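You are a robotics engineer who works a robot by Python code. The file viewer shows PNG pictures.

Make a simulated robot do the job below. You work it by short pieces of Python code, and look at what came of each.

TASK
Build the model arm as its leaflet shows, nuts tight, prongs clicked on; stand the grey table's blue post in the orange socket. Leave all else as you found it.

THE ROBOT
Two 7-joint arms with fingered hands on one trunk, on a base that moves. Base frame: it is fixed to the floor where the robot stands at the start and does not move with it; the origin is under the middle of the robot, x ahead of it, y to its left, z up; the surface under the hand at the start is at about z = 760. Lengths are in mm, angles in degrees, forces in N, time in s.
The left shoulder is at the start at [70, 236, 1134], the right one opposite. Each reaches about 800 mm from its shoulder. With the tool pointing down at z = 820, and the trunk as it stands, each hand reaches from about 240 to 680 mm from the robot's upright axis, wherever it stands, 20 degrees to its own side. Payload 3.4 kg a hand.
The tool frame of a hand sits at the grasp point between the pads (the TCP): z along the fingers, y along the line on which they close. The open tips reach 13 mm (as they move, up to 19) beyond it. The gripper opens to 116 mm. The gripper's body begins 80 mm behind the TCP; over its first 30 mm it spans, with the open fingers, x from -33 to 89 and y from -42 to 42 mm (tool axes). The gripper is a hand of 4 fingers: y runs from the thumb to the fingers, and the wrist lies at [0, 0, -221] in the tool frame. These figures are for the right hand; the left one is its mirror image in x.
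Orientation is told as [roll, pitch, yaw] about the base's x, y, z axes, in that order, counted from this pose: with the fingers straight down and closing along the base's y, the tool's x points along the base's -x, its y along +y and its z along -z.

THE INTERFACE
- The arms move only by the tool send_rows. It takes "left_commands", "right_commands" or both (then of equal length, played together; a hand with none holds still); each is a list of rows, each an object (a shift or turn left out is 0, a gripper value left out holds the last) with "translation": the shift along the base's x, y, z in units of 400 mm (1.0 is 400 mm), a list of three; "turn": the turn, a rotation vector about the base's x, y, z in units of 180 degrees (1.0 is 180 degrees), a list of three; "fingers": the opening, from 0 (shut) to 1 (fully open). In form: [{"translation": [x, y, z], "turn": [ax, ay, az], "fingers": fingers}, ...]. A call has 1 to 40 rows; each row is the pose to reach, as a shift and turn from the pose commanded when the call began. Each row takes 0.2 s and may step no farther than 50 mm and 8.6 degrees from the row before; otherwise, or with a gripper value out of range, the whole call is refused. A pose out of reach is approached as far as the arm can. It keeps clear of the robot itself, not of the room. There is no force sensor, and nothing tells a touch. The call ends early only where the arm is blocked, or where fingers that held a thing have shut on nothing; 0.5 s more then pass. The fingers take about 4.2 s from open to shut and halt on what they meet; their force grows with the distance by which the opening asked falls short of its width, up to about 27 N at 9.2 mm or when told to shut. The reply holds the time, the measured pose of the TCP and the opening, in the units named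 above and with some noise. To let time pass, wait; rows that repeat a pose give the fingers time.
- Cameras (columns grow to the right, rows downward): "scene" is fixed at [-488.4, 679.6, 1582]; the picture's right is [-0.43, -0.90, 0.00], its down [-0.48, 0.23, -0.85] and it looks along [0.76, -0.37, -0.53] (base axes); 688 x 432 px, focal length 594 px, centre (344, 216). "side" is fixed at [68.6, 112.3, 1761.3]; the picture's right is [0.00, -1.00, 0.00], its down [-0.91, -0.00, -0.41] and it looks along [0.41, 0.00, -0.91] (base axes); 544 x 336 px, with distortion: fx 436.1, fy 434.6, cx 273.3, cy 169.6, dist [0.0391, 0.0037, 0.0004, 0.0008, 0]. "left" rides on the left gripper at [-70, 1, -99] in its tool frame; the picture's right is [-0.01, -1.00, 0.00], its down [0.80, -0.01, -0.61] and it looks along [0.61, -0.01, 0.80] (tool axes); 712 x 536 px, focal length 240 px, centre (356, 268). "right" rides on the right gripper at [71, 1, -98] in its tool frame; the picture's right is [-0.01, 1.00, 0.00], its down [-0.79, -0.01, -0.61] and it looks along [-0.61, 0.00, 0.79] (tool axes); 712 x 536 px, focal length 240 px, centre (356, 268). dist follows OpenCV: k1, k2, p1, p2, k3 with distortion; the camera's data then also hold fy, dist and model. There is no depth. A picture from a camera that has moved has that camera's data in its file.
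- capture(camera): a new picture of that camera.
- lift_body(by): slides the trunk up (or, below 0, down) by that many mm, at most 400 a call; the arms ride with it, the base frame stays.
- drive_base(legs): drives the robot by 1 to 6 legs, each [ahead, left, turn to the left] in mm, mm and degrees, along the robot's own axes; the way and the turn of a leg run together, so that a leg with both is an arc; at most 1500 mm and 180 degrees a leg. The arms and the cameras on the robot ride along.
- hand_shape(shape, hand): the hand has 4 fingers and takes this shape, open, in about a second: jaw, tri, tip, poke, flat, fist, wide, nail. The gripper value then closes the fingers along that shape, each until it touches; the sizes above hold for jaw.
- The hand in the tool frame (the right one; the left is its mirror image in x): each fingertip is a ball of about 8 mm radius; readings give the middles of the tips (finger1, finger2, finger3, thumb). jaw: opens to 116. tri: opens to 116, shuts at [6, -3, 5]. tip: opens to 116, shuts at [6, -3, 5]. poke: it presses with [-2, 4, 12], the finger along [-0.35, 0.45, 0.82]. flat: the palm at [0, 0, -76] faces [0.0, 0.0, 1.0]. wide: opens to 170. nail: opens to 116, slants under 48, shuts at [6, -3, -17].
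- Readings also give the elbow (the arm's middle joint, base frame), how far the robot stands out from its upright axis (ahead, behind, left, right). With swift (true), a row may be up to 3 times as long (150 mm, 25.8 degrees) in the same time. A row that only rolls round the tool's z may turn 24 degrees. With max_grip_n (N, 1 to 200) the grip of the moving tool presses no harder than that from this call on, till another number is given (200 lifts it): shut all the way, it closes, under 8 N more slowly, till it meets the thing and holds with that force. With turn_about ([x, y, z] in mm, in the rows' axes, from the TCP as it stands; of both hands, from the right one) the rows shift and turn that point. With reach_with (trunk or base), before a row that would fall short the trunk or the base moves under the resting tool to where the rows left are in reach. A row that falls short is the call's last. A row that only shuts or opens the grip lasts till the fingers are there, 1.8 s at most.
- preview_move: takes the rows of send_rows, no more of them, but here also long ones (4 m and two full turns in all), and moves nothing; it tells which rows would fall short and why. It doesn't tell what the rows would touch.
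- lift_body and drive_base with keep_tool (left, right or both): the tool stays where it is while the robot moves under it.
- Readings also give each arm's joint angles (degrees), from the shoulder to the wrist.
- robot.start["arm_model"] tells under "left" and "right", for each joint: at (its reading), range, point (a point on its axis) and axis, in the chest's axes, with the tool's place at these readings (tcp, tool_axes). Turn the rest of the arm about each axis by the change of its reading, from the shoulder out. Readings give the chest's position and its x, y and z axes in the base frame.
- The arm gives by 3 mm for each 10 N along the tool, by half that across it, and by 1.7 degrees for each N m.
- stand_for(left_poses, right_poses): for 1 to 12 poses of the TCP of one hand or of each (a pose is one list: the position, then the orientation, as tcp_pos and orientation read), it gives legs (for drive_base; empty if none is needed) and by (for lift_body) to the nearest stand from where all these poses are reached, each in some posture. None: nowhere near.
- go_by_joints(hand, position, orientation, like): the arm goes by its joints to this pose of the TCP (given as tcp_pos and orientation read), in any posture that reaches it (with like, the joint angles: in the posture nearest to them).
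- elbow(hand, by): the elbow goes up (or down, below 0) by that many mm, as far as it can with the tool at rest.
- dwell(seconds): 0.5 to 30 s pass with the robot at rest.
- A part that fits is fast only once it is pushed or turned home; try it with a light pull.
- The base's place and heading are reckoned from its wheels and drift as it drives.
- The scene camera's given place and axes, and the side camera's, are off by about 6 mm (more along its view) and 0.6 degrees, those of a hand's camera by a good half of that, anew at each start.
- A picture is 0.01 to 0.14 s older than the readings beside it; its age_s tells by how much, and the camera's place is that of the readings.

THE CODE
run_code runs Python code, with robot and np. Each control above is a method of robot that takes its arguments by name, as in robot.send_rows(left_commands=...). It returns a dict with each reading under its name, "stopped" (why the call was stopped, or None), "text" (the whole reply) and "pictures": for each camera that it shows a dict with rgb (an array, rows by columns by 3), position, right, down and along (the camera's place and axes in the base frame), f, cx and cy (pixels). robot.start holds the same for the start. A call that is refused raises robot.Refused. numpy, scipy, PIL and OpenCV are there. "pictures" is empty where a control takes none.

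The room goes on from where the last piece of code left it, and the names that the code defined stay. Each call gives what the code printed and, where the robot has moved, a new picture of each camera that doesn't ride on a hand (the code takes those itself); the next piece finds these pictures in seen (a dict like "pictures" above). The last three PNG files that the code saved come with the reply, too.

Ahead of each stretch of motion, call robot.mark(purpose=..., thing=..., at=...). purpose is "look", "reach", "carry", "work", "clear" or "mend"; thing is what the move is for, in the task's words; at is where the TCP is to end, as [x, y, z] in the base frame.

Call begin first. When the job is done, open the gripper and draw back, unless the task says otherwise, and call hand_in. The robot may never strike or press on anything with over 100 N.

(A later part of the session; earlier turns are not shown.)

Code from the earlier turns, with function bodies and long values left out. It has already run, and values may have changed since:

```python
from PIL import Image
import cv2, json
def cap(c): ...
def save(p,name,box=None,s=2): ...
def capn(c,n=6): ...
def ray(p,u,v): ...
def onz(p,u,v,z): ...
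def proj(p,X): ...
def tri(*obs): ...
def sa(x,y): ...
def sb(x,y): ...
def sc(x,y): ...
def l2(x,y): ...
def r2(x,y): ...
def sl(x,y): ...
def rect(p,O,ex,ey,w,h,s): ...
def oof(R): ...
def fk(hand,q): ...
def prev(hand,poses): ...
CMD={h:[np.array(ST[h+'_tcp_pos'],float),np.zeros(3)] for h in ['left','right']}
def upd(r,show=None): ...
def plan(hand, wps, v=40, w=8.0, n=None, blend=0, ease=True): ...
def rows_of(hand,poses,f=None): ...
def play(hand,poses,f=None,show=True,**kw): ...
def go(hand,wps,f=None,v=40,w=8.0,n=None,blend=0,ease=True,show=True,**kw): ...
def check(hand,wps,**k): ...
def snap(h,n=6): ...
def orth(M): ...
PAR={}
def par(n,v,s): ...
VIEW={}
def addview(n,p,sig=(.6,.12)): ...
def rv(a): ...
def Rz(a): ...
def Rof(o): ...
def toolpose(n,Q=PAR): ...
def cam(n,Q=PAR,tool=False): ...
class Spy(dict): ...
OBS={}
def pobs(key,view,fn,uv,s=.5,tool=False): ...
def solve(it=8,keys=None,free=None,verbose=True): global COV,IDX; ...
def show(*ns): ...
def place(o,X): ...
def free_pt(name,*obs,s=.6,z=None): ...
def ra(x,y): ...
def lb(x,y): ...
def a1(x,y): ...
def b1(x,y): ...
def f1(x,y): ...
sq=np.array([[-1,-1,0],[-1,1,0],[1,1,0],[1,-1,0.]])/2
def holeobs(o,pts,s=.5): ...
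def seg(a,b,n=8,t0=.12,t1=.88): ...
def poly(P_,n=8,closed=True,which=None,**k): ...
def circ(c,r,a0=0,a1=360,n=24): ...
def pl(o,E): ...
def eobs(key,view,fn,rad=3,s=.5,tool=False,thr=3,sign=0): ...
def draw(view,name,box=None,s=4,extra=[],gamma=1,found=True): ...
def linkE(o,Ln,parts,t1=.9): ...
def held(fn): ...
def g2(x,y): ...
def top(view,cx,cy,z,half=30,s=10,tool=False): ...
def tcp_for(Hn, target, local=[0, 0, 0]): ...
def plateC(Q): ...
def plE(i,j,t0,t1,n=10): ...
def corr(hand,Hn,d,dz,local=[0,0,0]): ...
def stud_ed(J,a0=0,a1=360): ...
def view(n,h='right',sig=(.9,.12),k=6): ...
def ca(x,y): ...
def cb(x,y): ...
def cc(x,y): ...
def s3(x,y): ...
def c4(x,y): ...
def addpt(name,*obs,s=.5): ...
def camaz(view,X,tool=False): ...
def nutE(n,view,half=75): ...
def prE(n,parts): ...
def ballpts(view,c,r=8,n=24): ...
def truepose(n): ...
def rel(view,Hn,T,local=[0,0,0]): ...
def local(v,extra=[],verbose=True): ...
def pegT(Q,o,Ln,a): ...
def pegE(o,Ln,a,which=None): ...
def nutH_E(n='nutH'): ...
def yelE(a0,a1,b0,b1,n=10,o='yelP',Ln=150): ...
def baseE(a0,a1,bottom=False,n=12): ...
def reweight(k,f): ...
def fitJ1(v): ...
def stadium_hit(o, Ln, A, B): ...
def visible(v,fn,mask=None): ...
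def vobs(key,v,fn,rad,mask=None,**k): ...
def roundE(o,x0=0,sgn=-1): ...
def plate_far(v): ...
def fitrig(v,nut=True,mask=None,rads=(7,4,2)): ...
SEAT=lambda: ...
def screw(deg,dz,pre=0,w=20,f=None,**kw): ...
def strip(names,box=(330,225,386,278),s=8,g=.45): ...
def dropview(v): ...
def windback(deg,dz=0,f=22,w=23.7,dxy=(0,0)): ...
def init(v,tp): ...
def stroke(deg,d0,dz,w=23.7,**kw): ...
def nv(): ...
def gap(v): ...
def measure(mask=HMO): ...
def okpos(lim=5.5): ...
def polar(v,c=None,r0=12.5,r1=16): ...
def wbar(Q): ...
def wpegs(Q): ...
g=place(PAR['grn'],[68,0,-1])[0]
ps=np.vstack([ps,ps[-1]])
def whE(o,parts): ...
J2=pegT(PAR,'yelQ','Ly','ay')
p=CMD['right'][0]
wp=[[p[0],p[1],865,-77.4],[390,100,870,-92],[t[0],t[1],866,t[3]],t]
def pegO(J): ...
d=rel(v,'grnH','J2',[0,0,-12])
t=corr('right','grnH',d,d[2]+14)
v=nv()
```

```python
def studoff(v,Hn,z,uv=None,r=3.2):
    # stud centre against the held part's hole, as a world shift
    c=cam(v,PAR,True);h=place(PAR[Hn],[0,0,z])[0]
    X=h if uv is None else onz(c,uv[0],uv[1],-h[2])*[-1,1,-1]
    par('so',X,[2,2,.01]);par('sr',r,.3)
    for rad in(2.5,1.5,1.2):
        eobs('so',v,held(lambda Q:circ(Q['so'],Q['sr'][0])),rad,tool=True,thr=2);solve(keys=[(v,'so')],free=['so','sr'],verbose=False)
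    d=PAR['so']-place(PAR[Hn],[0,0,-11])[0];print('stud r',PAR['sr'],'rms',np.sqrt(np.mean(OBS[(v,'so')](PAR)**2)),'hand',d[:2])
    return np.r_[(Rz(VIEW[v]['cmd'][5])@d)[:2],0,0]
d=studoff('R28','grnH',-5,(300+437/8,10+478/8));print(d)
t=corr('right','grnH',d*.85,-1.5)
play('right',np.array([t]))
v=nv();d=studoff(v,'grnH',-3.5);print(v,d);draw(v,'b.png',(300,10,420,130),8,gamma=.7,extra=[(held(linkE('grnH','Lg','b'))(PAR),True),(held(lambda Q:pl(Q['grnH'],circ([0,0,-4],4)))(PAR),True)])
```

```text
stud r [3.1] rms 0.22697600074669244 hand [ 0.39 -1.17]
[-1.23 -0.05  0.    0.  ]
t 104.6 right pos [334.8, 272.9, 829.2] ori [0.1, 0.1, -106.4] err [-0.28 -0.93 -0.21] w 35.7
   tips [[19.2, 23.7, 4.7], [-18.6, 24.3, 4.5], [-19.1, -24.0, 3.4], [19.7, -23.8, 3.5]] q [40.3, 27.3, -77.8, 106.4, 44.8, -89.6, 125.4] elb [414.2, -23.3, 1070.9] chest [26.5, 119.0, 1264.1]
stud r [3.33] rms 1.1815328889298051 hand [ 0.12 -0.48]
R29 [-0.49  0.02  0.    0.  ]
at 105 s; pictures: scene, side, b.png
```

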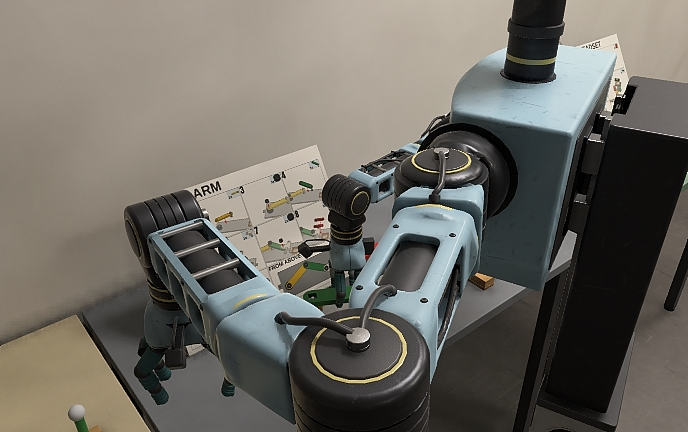

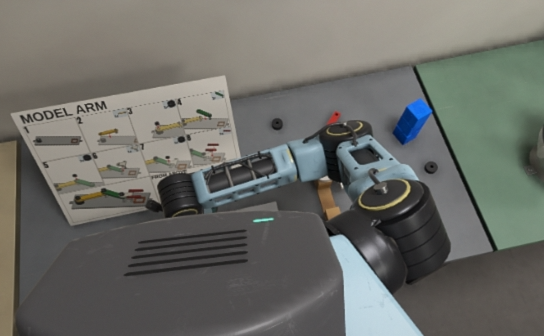

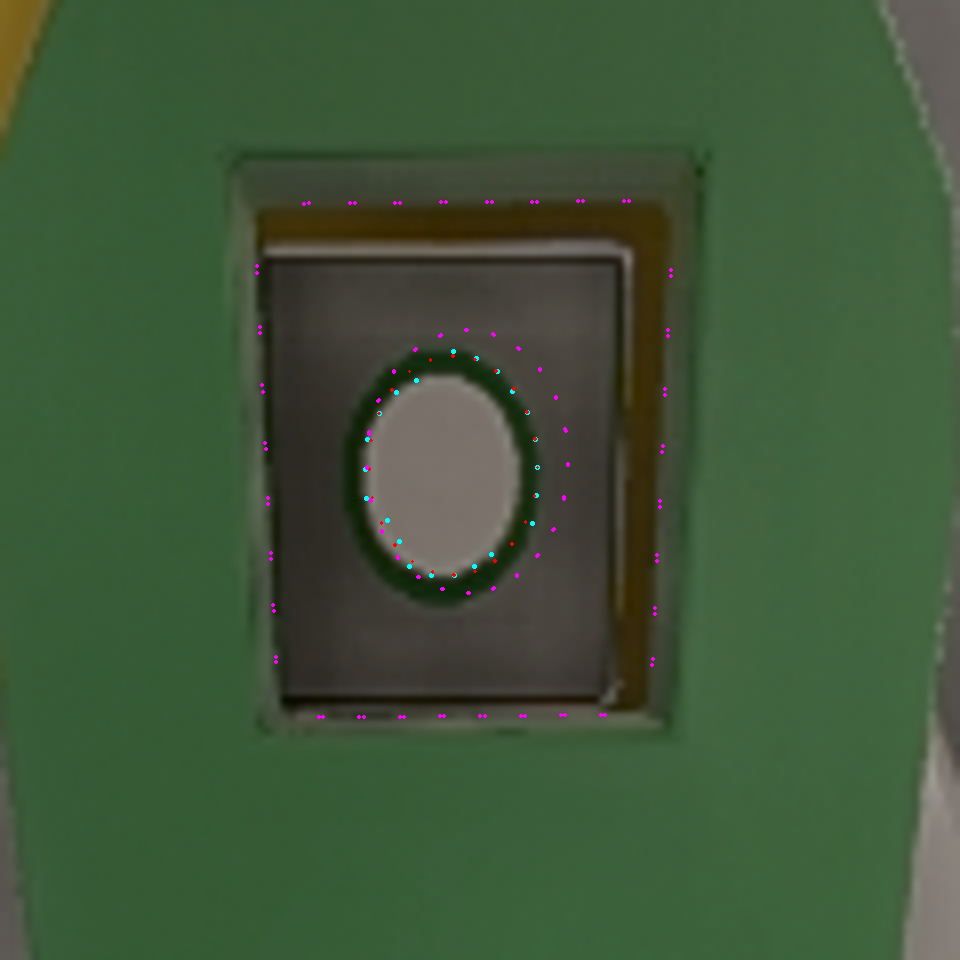

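```python
def blob(v,uv=(358,68)):
    g=VIEW[v]['rgb'].astype(float);c=g[int(uv[1]),int(uv[0])];m=(np.abs(g-c).max(-1)<18).astype(np.uint8)
    n,lab,st,ce=cv2.connectedComponentsWithStats(m,connectivity=4);k=lab[int(uv[1]),int(uv[0])];return ce[k]+.5,st[k,4]
upd(robot.dwell(seconds=.5),['right'])
v=nv();b=blob(v);print(b);d=studoff(v,'grnH',-3.5,b[0]);print(v,d);draw(v,'b.png',(300,10,420,130),8,gamma=.7,extra=[(held(linkE('grnH','Lg','b'))(PAR),True),(held(lambda Q:pl(Q['grnH'],circ([0,0,-4],4)))(PAR),True)])
```

```text
t 105.1 right pos [334.6, 272.7, 829.1] ori [0.1, 0.1, -106.4] err [-0.48 -1.13 -0.31] w 35.7
   tips [[19.2, 23.7, 4.7], [-18.6, 24.3, 4.5], [-19.1, -24.0, 3.4], [19.7, -23.8, 3.5]] q [40.3, 27.3, -77.8, 106.4, 44.8, -89.6, 125.4] elb [411.8, -24.2, 1073.3] chest [26.5, 119.0, 1264.1]
(array([356.31,  66.8 ]), np.int32(375))
stud r [3.06] rms 0.25503432426433514 hand [-0.23 -0.59]
R30 [-0.5   0.39  0.    0.  ]
at 105 s; pictures: scene, side, b.png
```

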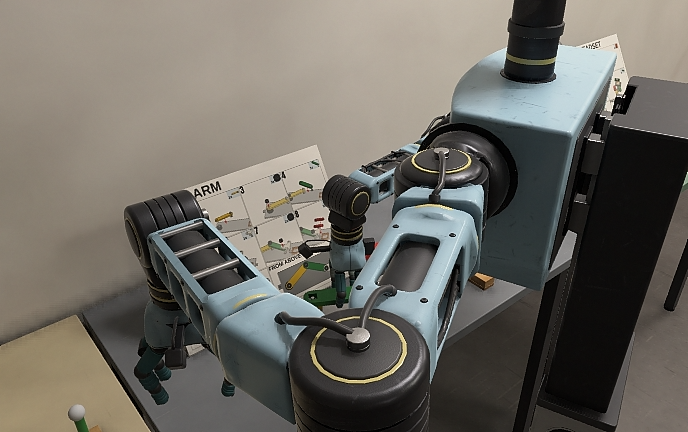

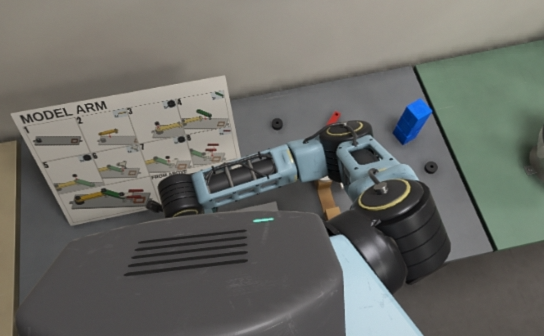

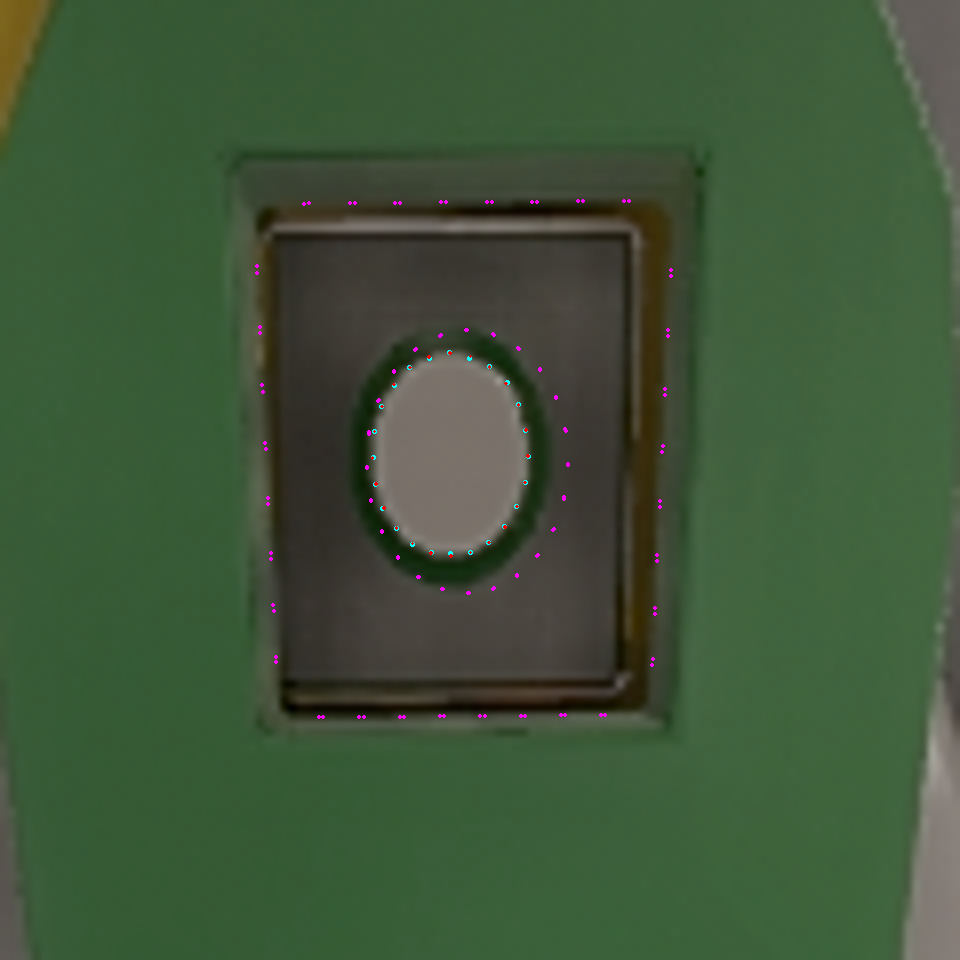

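```python
t=corr('right','grnH',np.array([-.5,.3,0,0]),0)
play('right',np.array([t+[0,0,z,0,0,0] for z in(-.4,-1.5,-3.5,-6,-9,-11.3,-12.3,-12.5)]))
v=nv();print(v);draw(v,'b.png',(300,10,420,130),8,gamma=.7,extra=[(held(lambda Q:pl(Q['grnH'],poly(sq*15.9+[0,0,-1.7])))(PAR),True),(held(lambda Q:pl(Q['grnH'],circ([0,0,8.5],4)))(PAR),True)]);draw(v,'a.png',None,1.5,gamma=.8)
```

```text
t 106.9 right pos [335.3, 272.8, 816.8] ori [0.1, 0.0, -106.4] err [ 0.72 -1.33 -0.11] w 35.7
   tips [[19.2, 23.7, 4.7], [-18.6, 24.3, 4.5], [-19.1, -24.0, 3.4], [19.7, -24.7, 3.5]] q [39.6, 26.6, -78.3, 104.3, 43.9, -88.2, 124.7] elb [412.3, -23.1, 1069.3] chest [26.2, 118.8, 1264.2]
R31
at 107 s; pictures: scene, side, b.png, a.png
```

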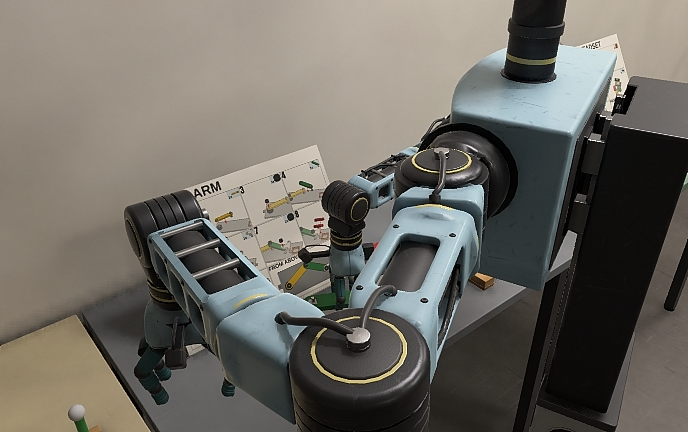

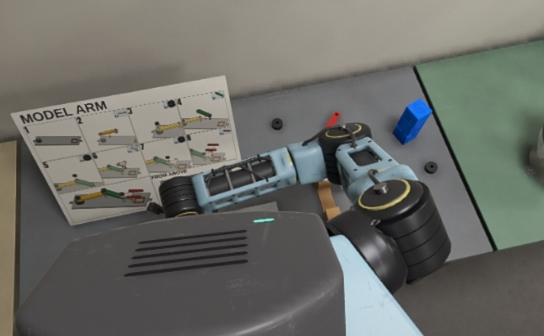

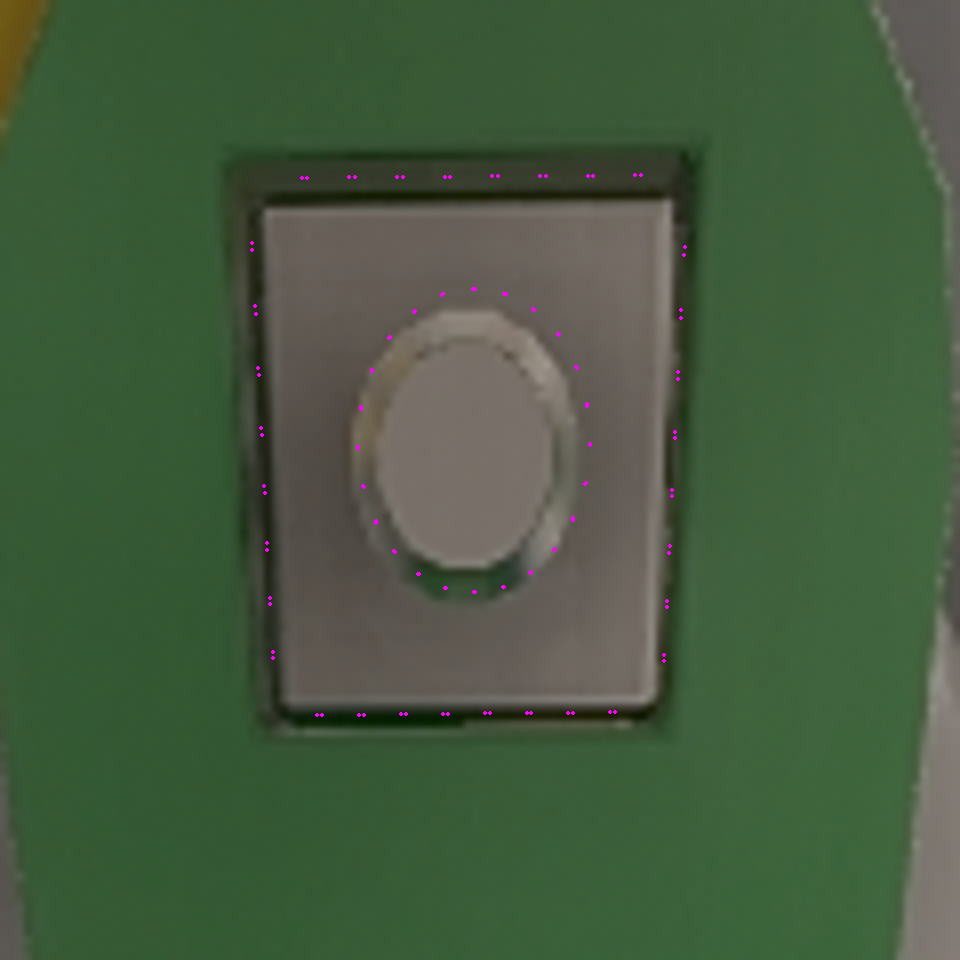

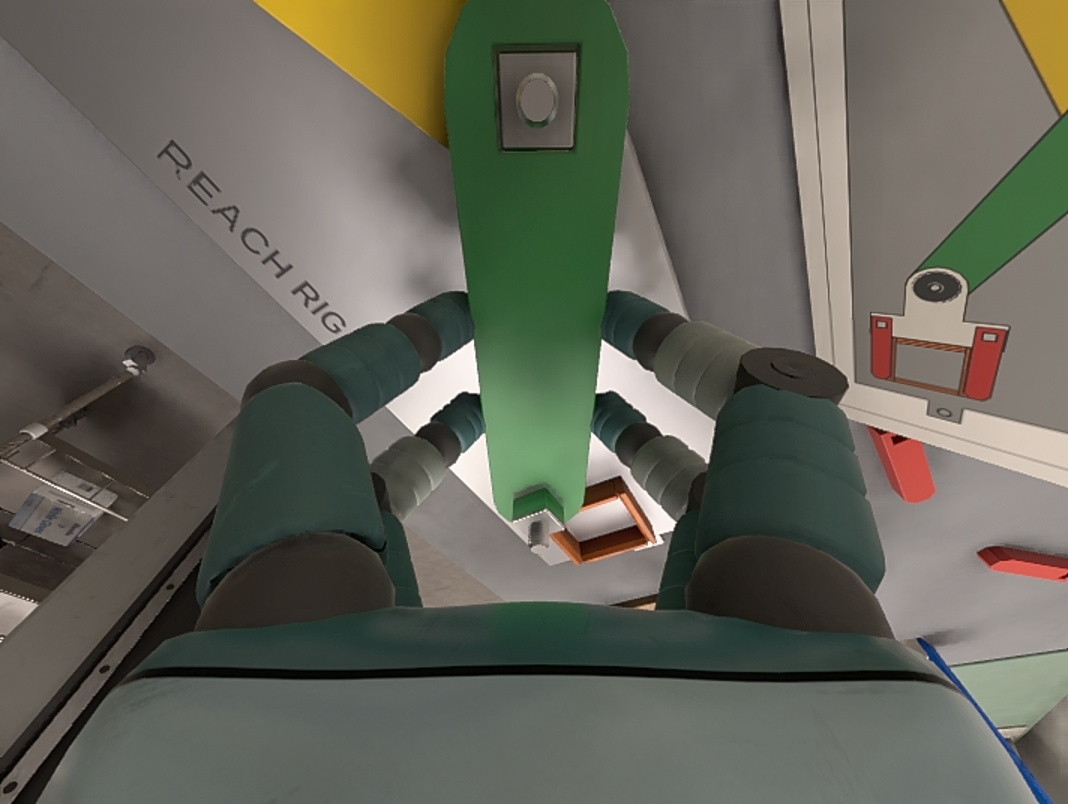

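```python
for k in('R28','R29','R30'): dropview(k)
p,o=CMD['right']
robot.mark(purpose='clear',thing='green link',at=[p[0],p[1],870])
ps=np.vstack([np.r_[p,o],plan('right',[[p[0],p[1],868,o[2]]],v=26)])
play('right',ps,58)
v=nv();print(v)
par('grnP',np.r_[PAR['J2']+[0,0,12,0],0,0],[.5,.5,2,2,.3,1])
pobs('gs',v,lambda Q:Q['J2'][:3],proj(cam(v),PAR['J2'][:3]),50)
for rad in(4,3,2):
    eobs('g',v,linkE('grnP','Lg','hlr'),rad);eobs('p',v,plE(3,1,.3,.55),rad,s=1);eobs('y',v,lambda Q:pl(Q['yelQ'],seg([100,-18.9,0],[138,-18.9,0])),rad);local(v,['grnP'])
show('grnP');draw(v,'a.png',(200,0,520,340),4,gamma=.8)
VG=v
n=PAR['nut3']
wp=[[430,130,885,-35],[600,90,850,45],[n[0]-1,n[1]-.5,812,60]]
if abs(PAR['grnP'][2]-818.5)<2 and check('right',wp,v=42,w=13,blend=60):
    robot.mark(purpose='reach',thing='second nut',at=[n[0],n[1],775])
    ps=plan('right',wp,v=42,w=13,blend=60)
    play('right',ps,[58]*3+[26]*(len(ps)-3))
    v=nv();print(v)
    for rad in(5,3,1.5): eobs('n',v,nutE('nut3',v,45),rad);local(v)
    draw(v,'b.png',None,2,gamma=.8)
```

```text
t 109.1 right pos [336.0, 273.7, 868.4] ori [0.1, 0.1, -106.4] err [ 1.42 -0.43  0.4 ] w 57.5
   tips [[18.6, 36.5, 3.7], [-19.2, 37.2, 4.4], [-19.6, -37.0, 3.7], [18.9, -37.5, 4.0]] q [42.1, 27.7, -74.5, 111.3, 47.7, -95.4, 126.6] elb [420.0, -21.4, 1078.1] chest [26.4, 119.1, 1264.1]
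R32
rms {('R32', 'g'): 2.2, ('R32', 'p'): 1.4}
rms {('R32', 'g'): 2.0}
rms {('R32', 'g'): 1.7}
grnP [ 356.54  339.2   810.6  -106.7     0.01   -5.61] +- [0.29 0.33 0.8  0.13 0.3  0.54]
at 109 s; pictures: scene, side, a.png
```

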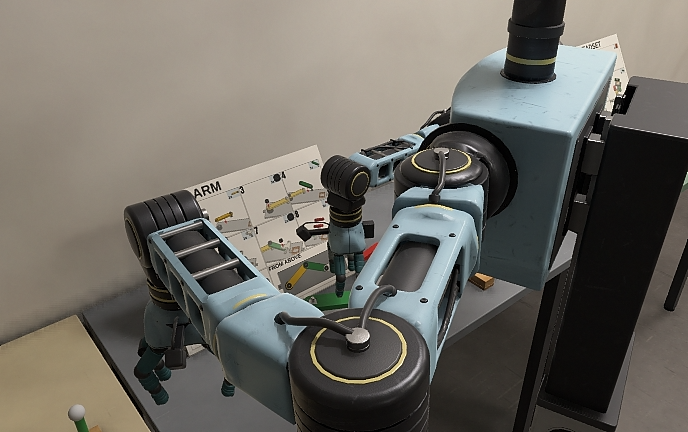

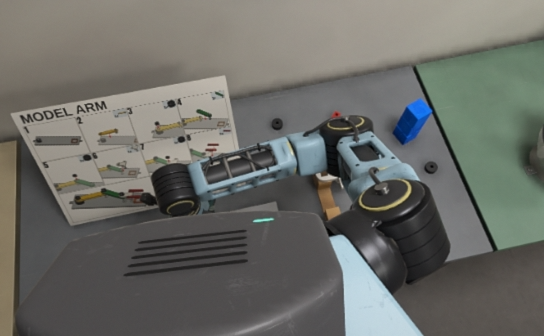

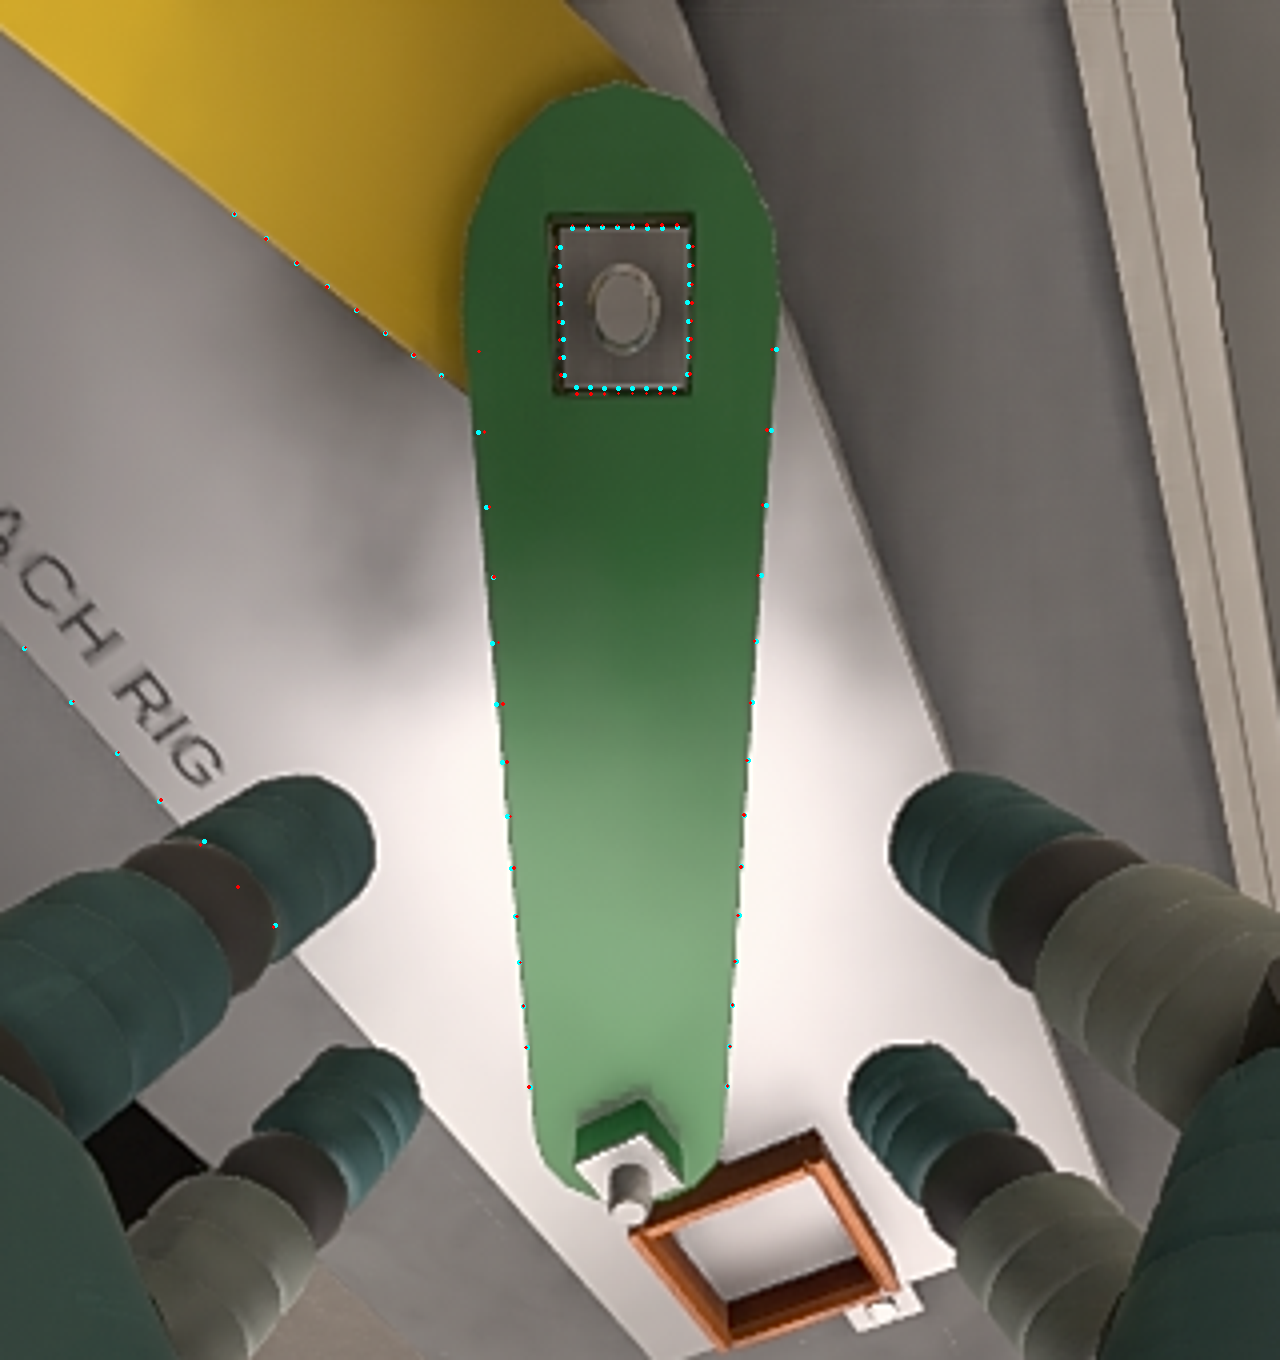

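```python
v=VG;dropview(v);par('grnP',np.r_[PAR['J2']+[0,0,12,0],0,0],[.5,.5,2,2,.3,1])
pobs('gs',v,lambda Q:np.vstack([place(Q['J2'],[0,0,Q['studh'][0]]),place(Q['grnP'],[Q['Lg'][0],0,Q['studh'][0]])]),np.array([[624,310],[630,1213]])/4+[200,0],.4)
local(v,['grnP'])
for rad in(3,2):
    eobs('g',v,linkE('grnP','Lg','lr'),rad);eobs('gr',v,roundE('grnP'),rad);eobs('p',v,plE(3,1,.3,.48),rad,s=1);eobs('y',v,lambda Q:pl(Q['yelQ'],seg([100,-18.9,0],[138,-18.9,0])),rad);local(v,['grnP'])
show('grnP')
if abs(PAR['grnP'][2]-818.5)<2 and check('right',wp,v=42,w=13,blend=60):
    robot.mark(purpose='reach',thing='second nut',at=[n[0],n[1],775])
    ps=plan('right',wp,v=42,w=13,blend=60)
    play('right',ps,[58]*3+[26]*(len(ps)-3))
    v=nv();print(v)
    for rad in(5,3,1.5): eobs('n',v,nutE('nut3',v,45),rad);local(v)
    draw(v,'b.png',None,2,gamma=.8)
```

```text
rms {}
rms {}
rms {}
grnP [ 355.95  339.34  819.01 -106.44   -0.02   -0.41] +- [0.16 0.18 0.73 0.13 0.28 0.41]
14 rows: every row is in reach
Traceback (most recent call last):
  File "code52", line 11, in <module>
    play('right',ps,[58]*3+[26]*(len(ps)-3))
    ~~~~^^^^^^^^^^^^^^^^^^^^^^^^^^^^^^^^^^^^
  File "code8", line 41, in play
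    r=robot.send_rows(**{hand+'_commands':rows_of(hand,poses,f)},**kw)
Refused: row 2 steps farther than a row can; nothing moved
at 109 s; pictures: scene, side
```

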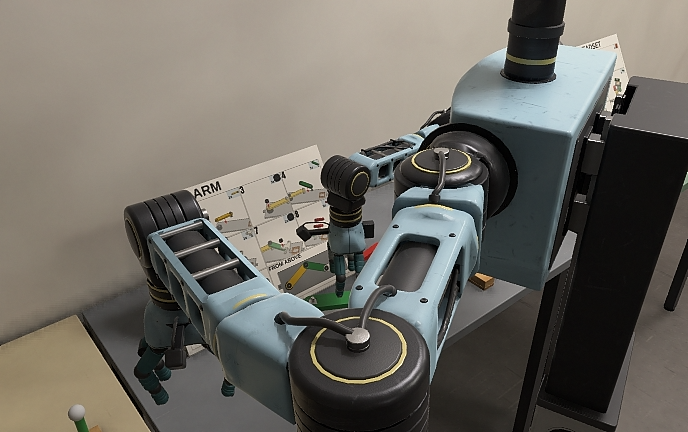

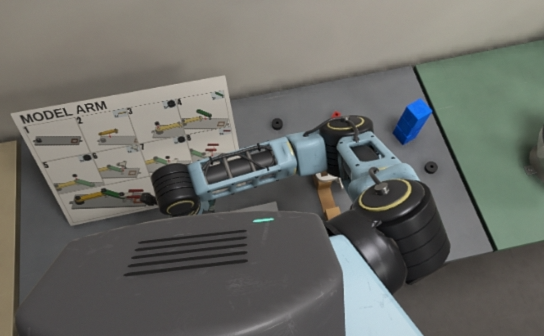

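```python
ps=plan('right',wp,v=42,w=8.4,blend=60)
play('right',ps,[58]*4+[26]*(len(ps)-4))
v=nv();print(v)
for rad in(5,3,1.5): eobs('n',v,nutE('nut3',v,45),rad);local(v)
draw(v,'b.png',None,2,gamma=.8,extra=[(prE('pr1','hlrb')(PAR),False),(prE('pr2','hlrb')(PAR),False)])
```

```text
t 114.2 right pos [645.1, 99.6, 812.6] ori [-0.1, 0.3, 60.0] err [-2.04 -1.6   0.6 ] w 24.7
   tips [[19.2, 21.7, 4.9], [-18.7, 21.4, 5.9], [-18.9, -20.7, 5.3], [19.3, -20.7, 4.9]] q [56.6, 52.2, -81.6, 70.8, 76.1, -66.5, -95.2] elb [461.5, -108.5, 1163.5] chest [24.8, 117.7, 1264.4]
R33
rms {}
rms {}
rms {}
at 114 s; pictures: scene, side, b.png
```

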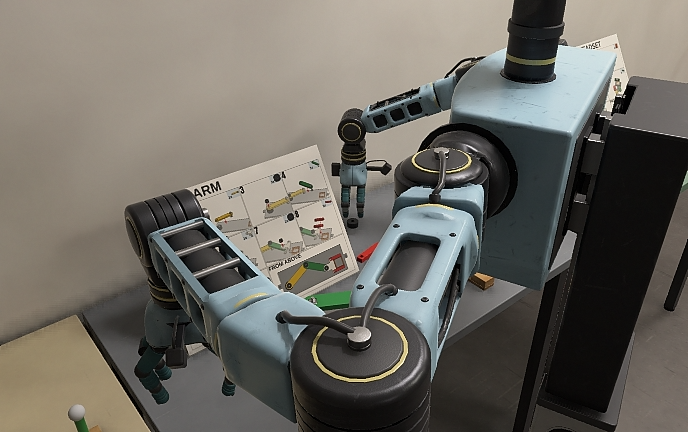

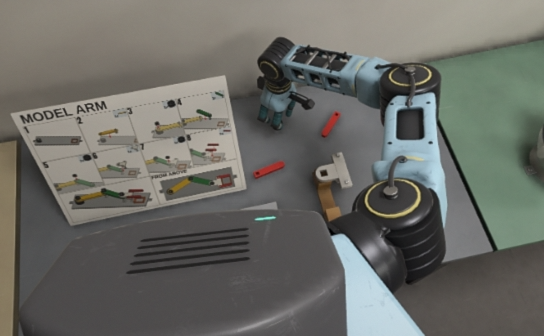

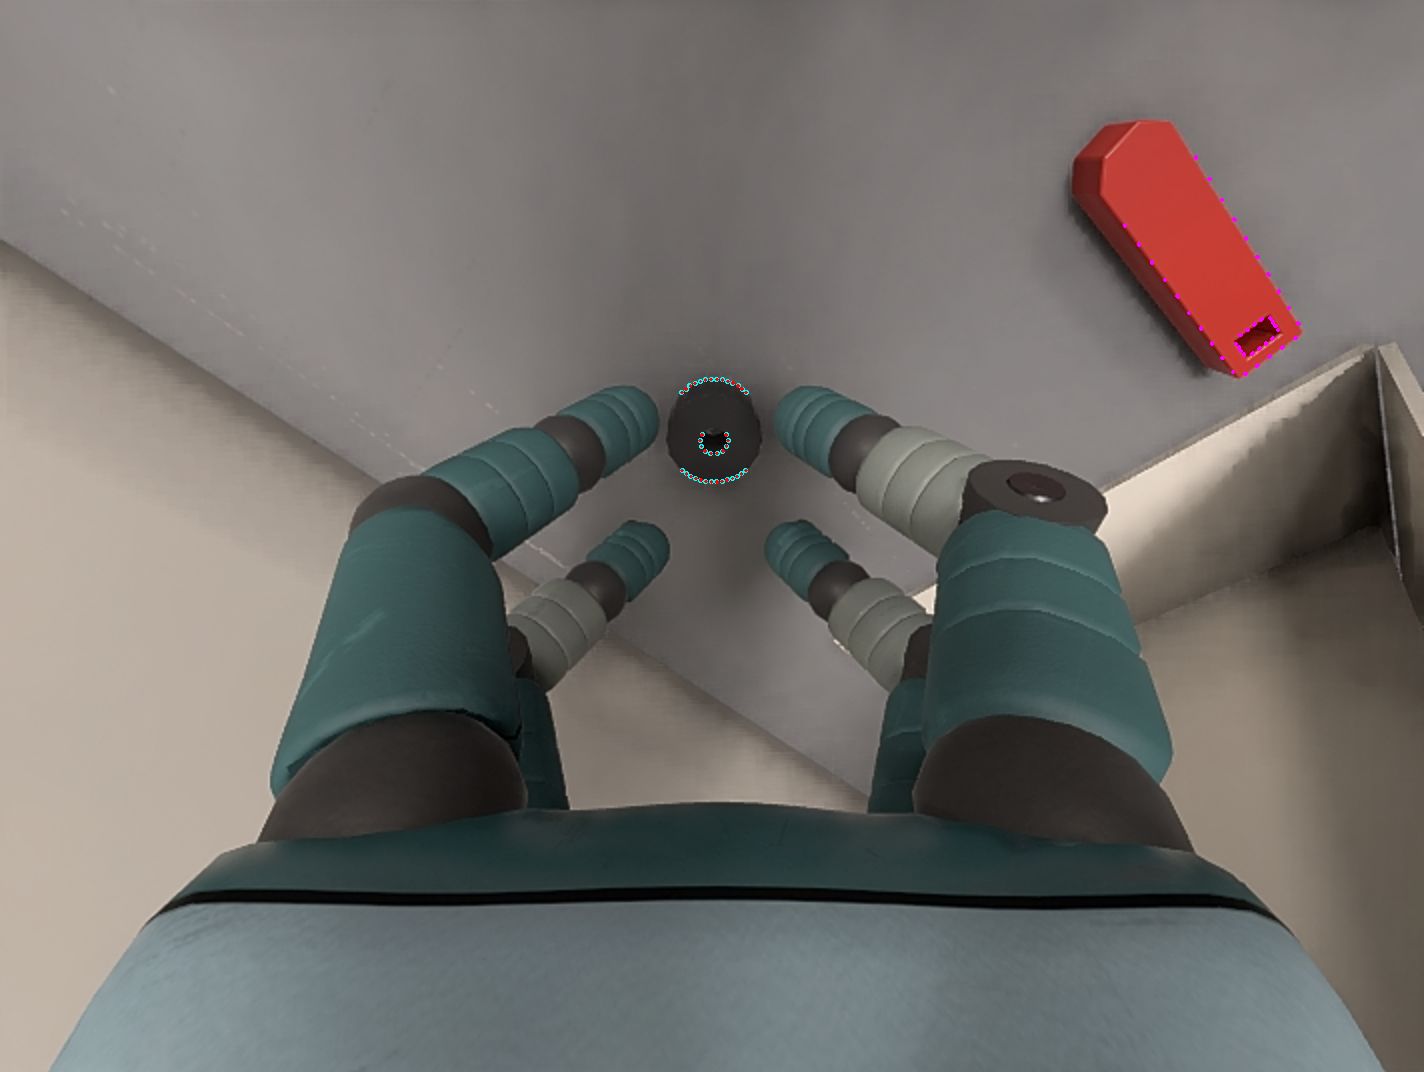

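```python
def picknut(name,v,thing,extra=None):
    if extra:
        for rad in(4,2): extra(v,rad);local(v)
    tg=np.r_[PAR[name][:2],PAR['ztab'][0]+15.0]
    t=CMD['right'][0]+tg-truepose(v)[0];yaw=CMD['right'][1][2]
    robot.mark(purpose='reach',thing=thing,at=t.tolist())
    ps=plan('right',[[t[0],t[1],t[2]+18,yaw],[t[0],t[1],t[2]+1,yaw]],v=14,blend=8)
    play('right',np.vstack([ps,ps[-1]-[0,0,.5,0,0,0]]))
    v=nv();init(v,tg+[0,0,.5])
    for rad in(5,3,1.5):
        eobs('n',v,nutE(name,v,40),rad)
        if extra and rad<5: extra(v,rad+1)
        local(v,verbose=rad<2)
    d=tg-truepose(v)[0];print(v,d);draw(v,'a.png',None,1.5,gamma=.7)
    if np.linalg.norm(d)>3: return None
    t=np.r_[CMD['right'][0]+d,CMD['right'][1]]
    play('right',np.array([t,t]),[None,0],max_grip_n=14)
    v=nv();par('nutH',[-.2,0,-1,0],[.5,1.5,1,.001])
    for rad in(3,1.5): eobs('nH',v,nutH_E(),rad,tool=True,thr=1.5);solve(keys=[(v,'nH')],free=['nutH'])
    show('nutH');draw(v,'b.png',(290,180,430,310),6,gamma=.6);return v
OBS.pop(('R6','nH'))
v=picknut('nut3','R33','second nut',lambda v,rad:eobs('pr',v,prE('pr1','rb'),rad,s=1))
```

```text
rms {}
rms {}
t 115.5 right pos [649.0, 102.2, 774.8] ori [0.0, 0.3, 59.9] err [ 0.16 -0.81  0.19] w 24.7
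   tips [[19.2, 21.7, 4.9], [-18.7, 21.4, 5.9], [-18.9, -20.7, 5.3], [19.3, -20.7, 4.9]] q [53.7, 46.5, -81.5, 61.4, 76.1, -62.5, -98.8] elb [460.0, -89.5, 1142.4] chest [24.8, 117.8, 1264.4]
rms {}
R34 [-1.54 -0.86 -0.4 ]
t 117.4 right pos [647.9, 99.3, 774.5] ori [-0.1, 0.3, 60.0] err [ 0.6  -2.85  0.29] w 0.1
   tips [[18.7, 4.6, 2.7], [-19.2, 5.5, 2.8], [-19.2, -6.9, 2.8], [20.1, 0.6, 1.7]] q [53.5, 46.8, -81.6, 61.9, 76.0, -62.4, -98.5] elb [456.9, -91.6, 1142.2] chest [24.7, 117.7, 1264.4]
rms {('R35', 'nH'): 3.0}
rms {}
nutH [ 0.58 -0.69  0.14  0.  ] +- [0.3  0.06 0.4  0.  ]
at 117 s; pictures: scene, side, a.png, b.png
```

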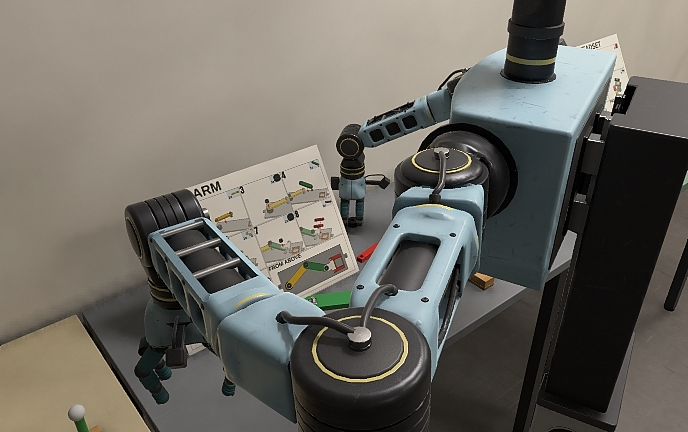

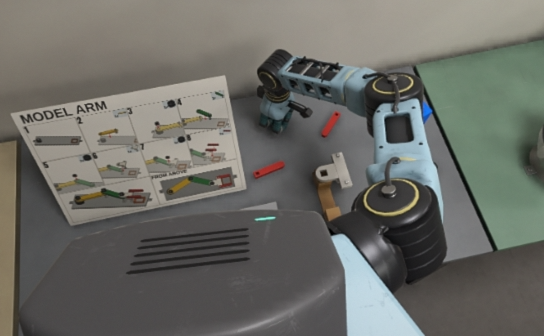

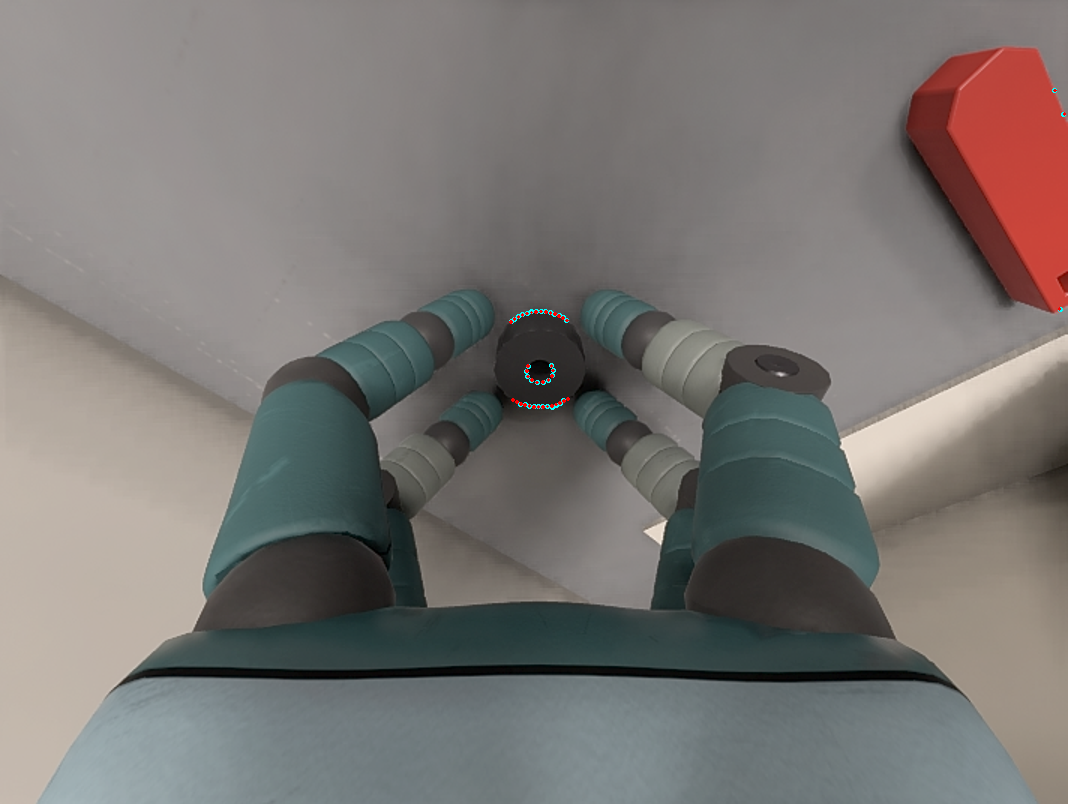

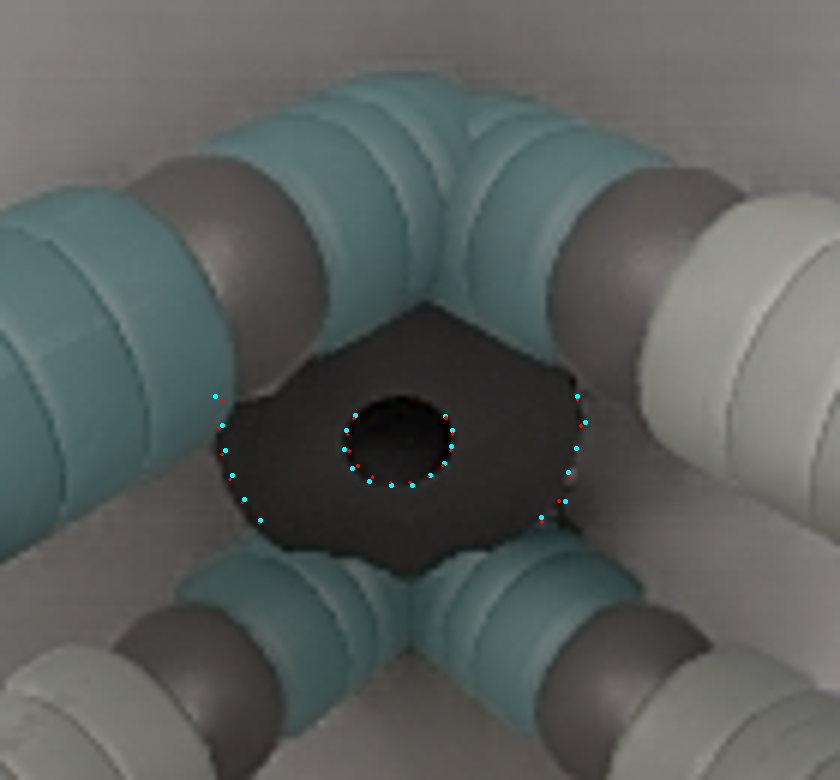

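```python
dropview('R35')
p=CMD['right'][0];J=PAR['J2']
robot.mark(purpose='carry',thing='second nut',at=[J[0],J[1],840])
wp=[[p[0],p[1],830,60],[560,90,875,85],[420,140,885,125],[J[0]-1.5,J[1]-8,880,180],[J[0]-1.5,J[1]-.3,860,183]]
if check('right',wp,v=42,w=8.4,blend=40):
    go('right',wp,v=42,w=8.4,blend=40,max_grip_n=12)
    v=nv();print(v)
    OCC=[('yelQ',150),('grnP',130)];SEAT=lambda:PAR['J2']+[0,0,12,0]
    fitrig(v,rads=(5,3,2));draw(v,'a.png',None,2,gamma=.7);draw(v,'b.png',(290,180,430,310),6,gamma=.6)
```

```text
17 rows: every row is in reach
t 121.8 right pos [353.8, 338.4, 857.9] ori [-0.1, 0.0, -177.0] err [-0.64 -0.16 -2.1 ] w 0.1
   tips [[19.6, 7.1, 5.0], [-19.2, 5.5, 2.8], [-19.2, -6.9, 2.8], [20.9, -0.6, 2.5]] q [64.5, 17.8, -94.5, 93.4, 64.6, -79.6, -159.4] elb [446.3, 51.6, 1146.7] chest [26.5, 119.4, 1264.6]
R36
rms {}
tcp [355.78 340.24 858.51] cmd [354.44 338.56 860.     0.     0.   183.  ] ori [ -0.1    0.02 182.93]
nutH [-0.02 -1.46 -0.73  0.  ] to seat [  0.2   -2.86 -25.28]
at 122 s; pictures: scene, side, a.png, b.png
```

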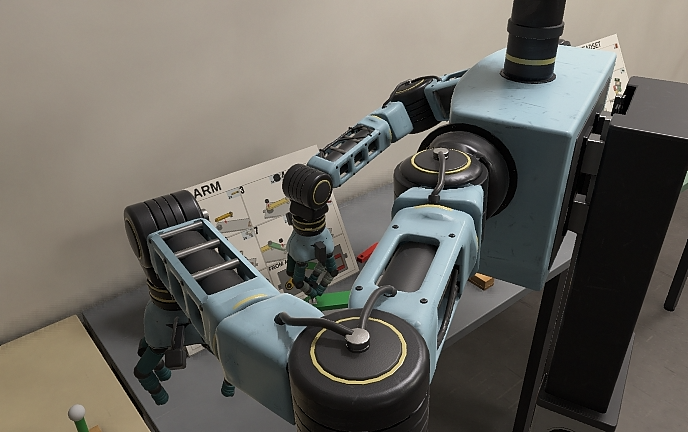

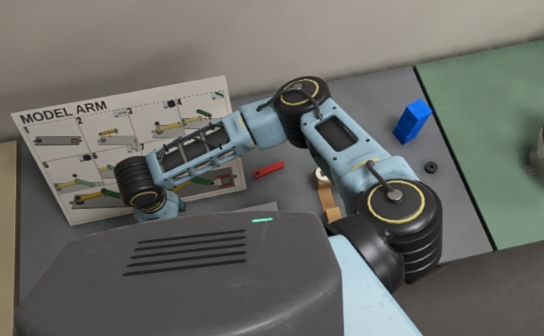

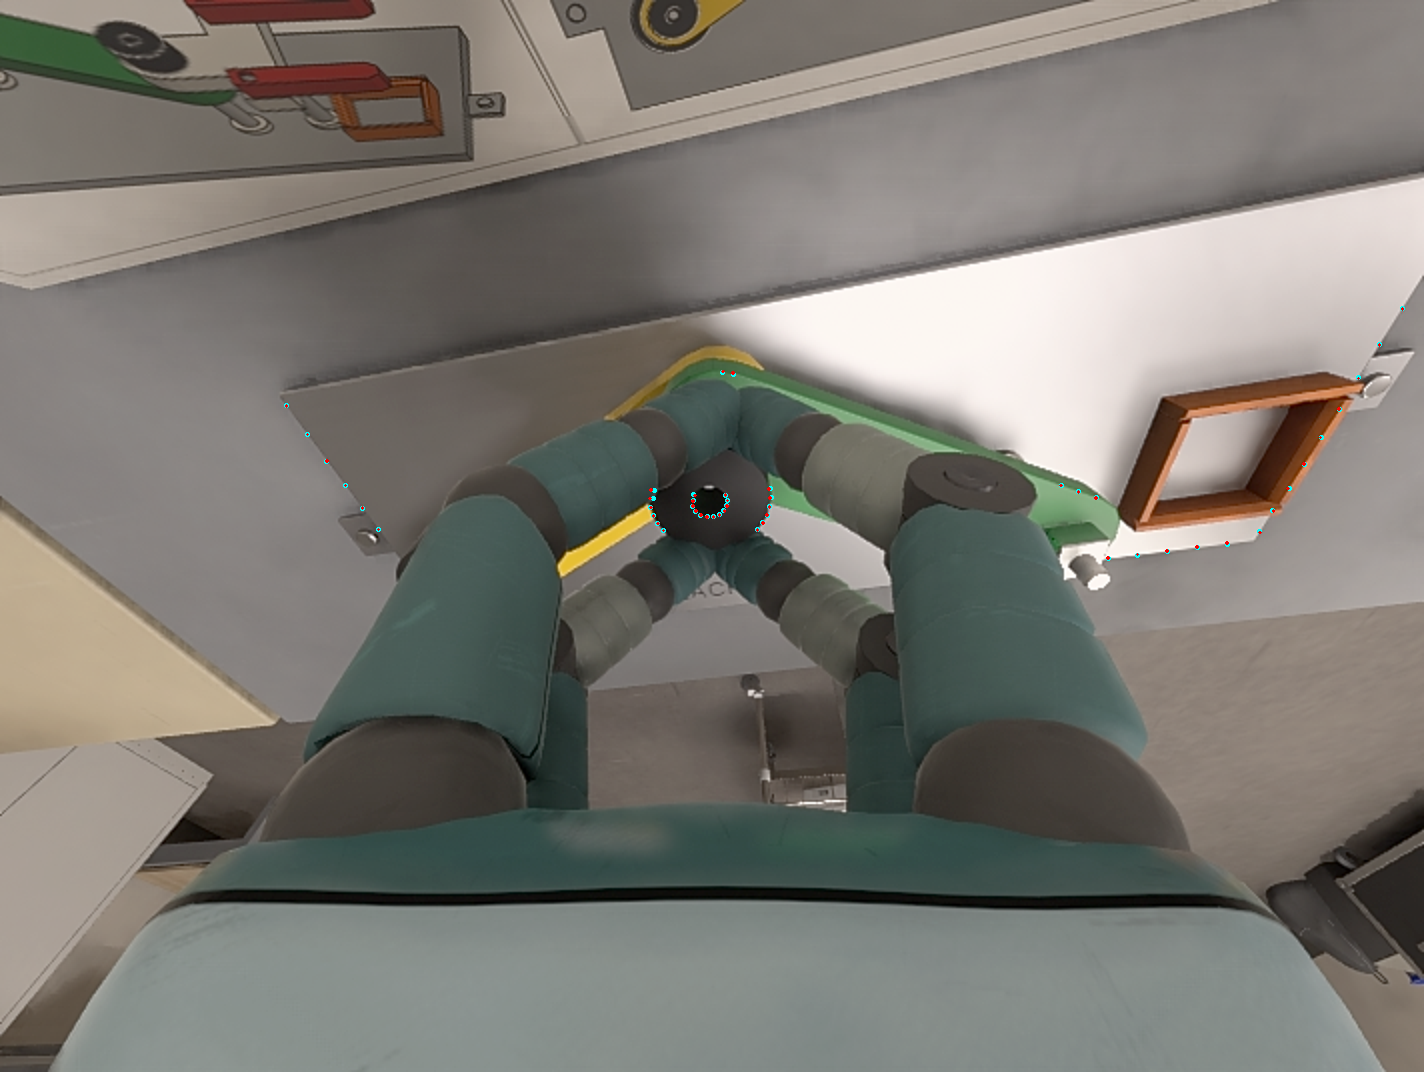

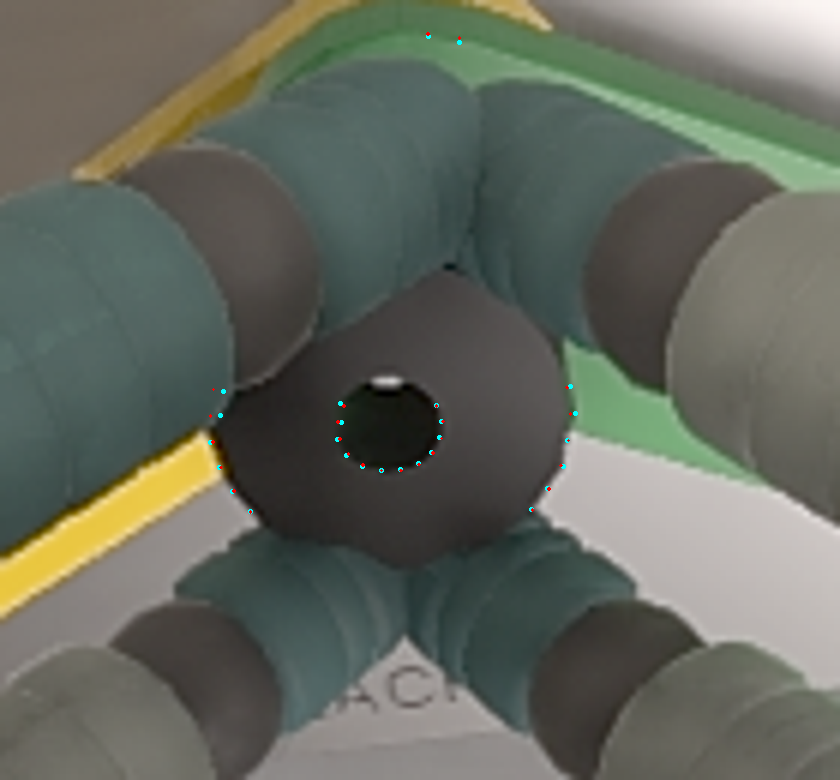

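```python
v='R36';V=VIEW[v]
def extraJ2(v,rad):
    vobs('yend',v,lambda Q:pl(Q['yelQ'],poly(np.c_[150+np.cos(AA)*19,np.sin(AA)*19,0*AA-11.7],2,closed=False,t0=.3,t1=.7))[-8:],rad,s=.6) if False else None
    eobs('yend',v,lambda Q:pl(Q['yelQ'],np.concatenate([poly(np.c_[150+np.cos(AA)*19,np.sin(AA)*19,0*AA-11.6],2,closed=False,t0=.3,t1=.7)[-6:],seg([122,18.9,-11.6],[150,18.9,-11.6],6)])),rad,s=.6)
    eobs('gbot',v,lambda Q:pl(Q['grnP'],seg([5,18.9,-11.6],[45,18.9,-11.6],6)),rad,s=.6)
AA=np.radians(np.linspace(-90,90,9))
addpt('screw2',(V,369/2,536/2),s=.8);addpt('screw',(V,1378/2,385/2),s=1);pobs('gs',v,lambda Q:place(Q['grnP'],[Q['Lg'][0],0,Q['studh'][0]]),[1098/2,581/2],.5)
OBS.pop((v,'p01'));extraJ2(v,3);local(v,['nutH'+v]);print(truepose(v)[0],rel(v,'nutH'+v,SEAT(),[0,0,-14]))
def sliver(v,n):
    c=cam(v,PAR,True);h=PAR[n][:3]*[-1,1,-1]
    im=rect(c,h+[6,-6,0],np.array([0,1.,0]),np.array([-1.,0,0]),12,12,40);im=(255*(im/255.)**.5).astype(np.uint8)
    cv2.circle(im,(240,240),int(4.2*40),(255,0,0),1)
    o=c['position'];b=h+[0,0,14];s=(h[2]-o[2])/(b[2]-o[2]);q=o+(b-o)*s-h
    cv2.circle(im,(int(240+q[1]*40),int(240-q[0]*40)),int(4.2*40*s),(0,255,0),1);return im
Image.fromarray(np.hstack([sliver('R7','nutHR8'),sliver(v,'nutH'+v)])).save('b.png')
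draw(v,'a.png',(260,140,460,300),6,gamma=.6)
```

```text
rms {('R36', 'screw'): 1.8}
[355.73 339.77 858.62] [  0.26  -2.41 -25.39  70.69]
at 122 s; pictures: b.png, a.png
```

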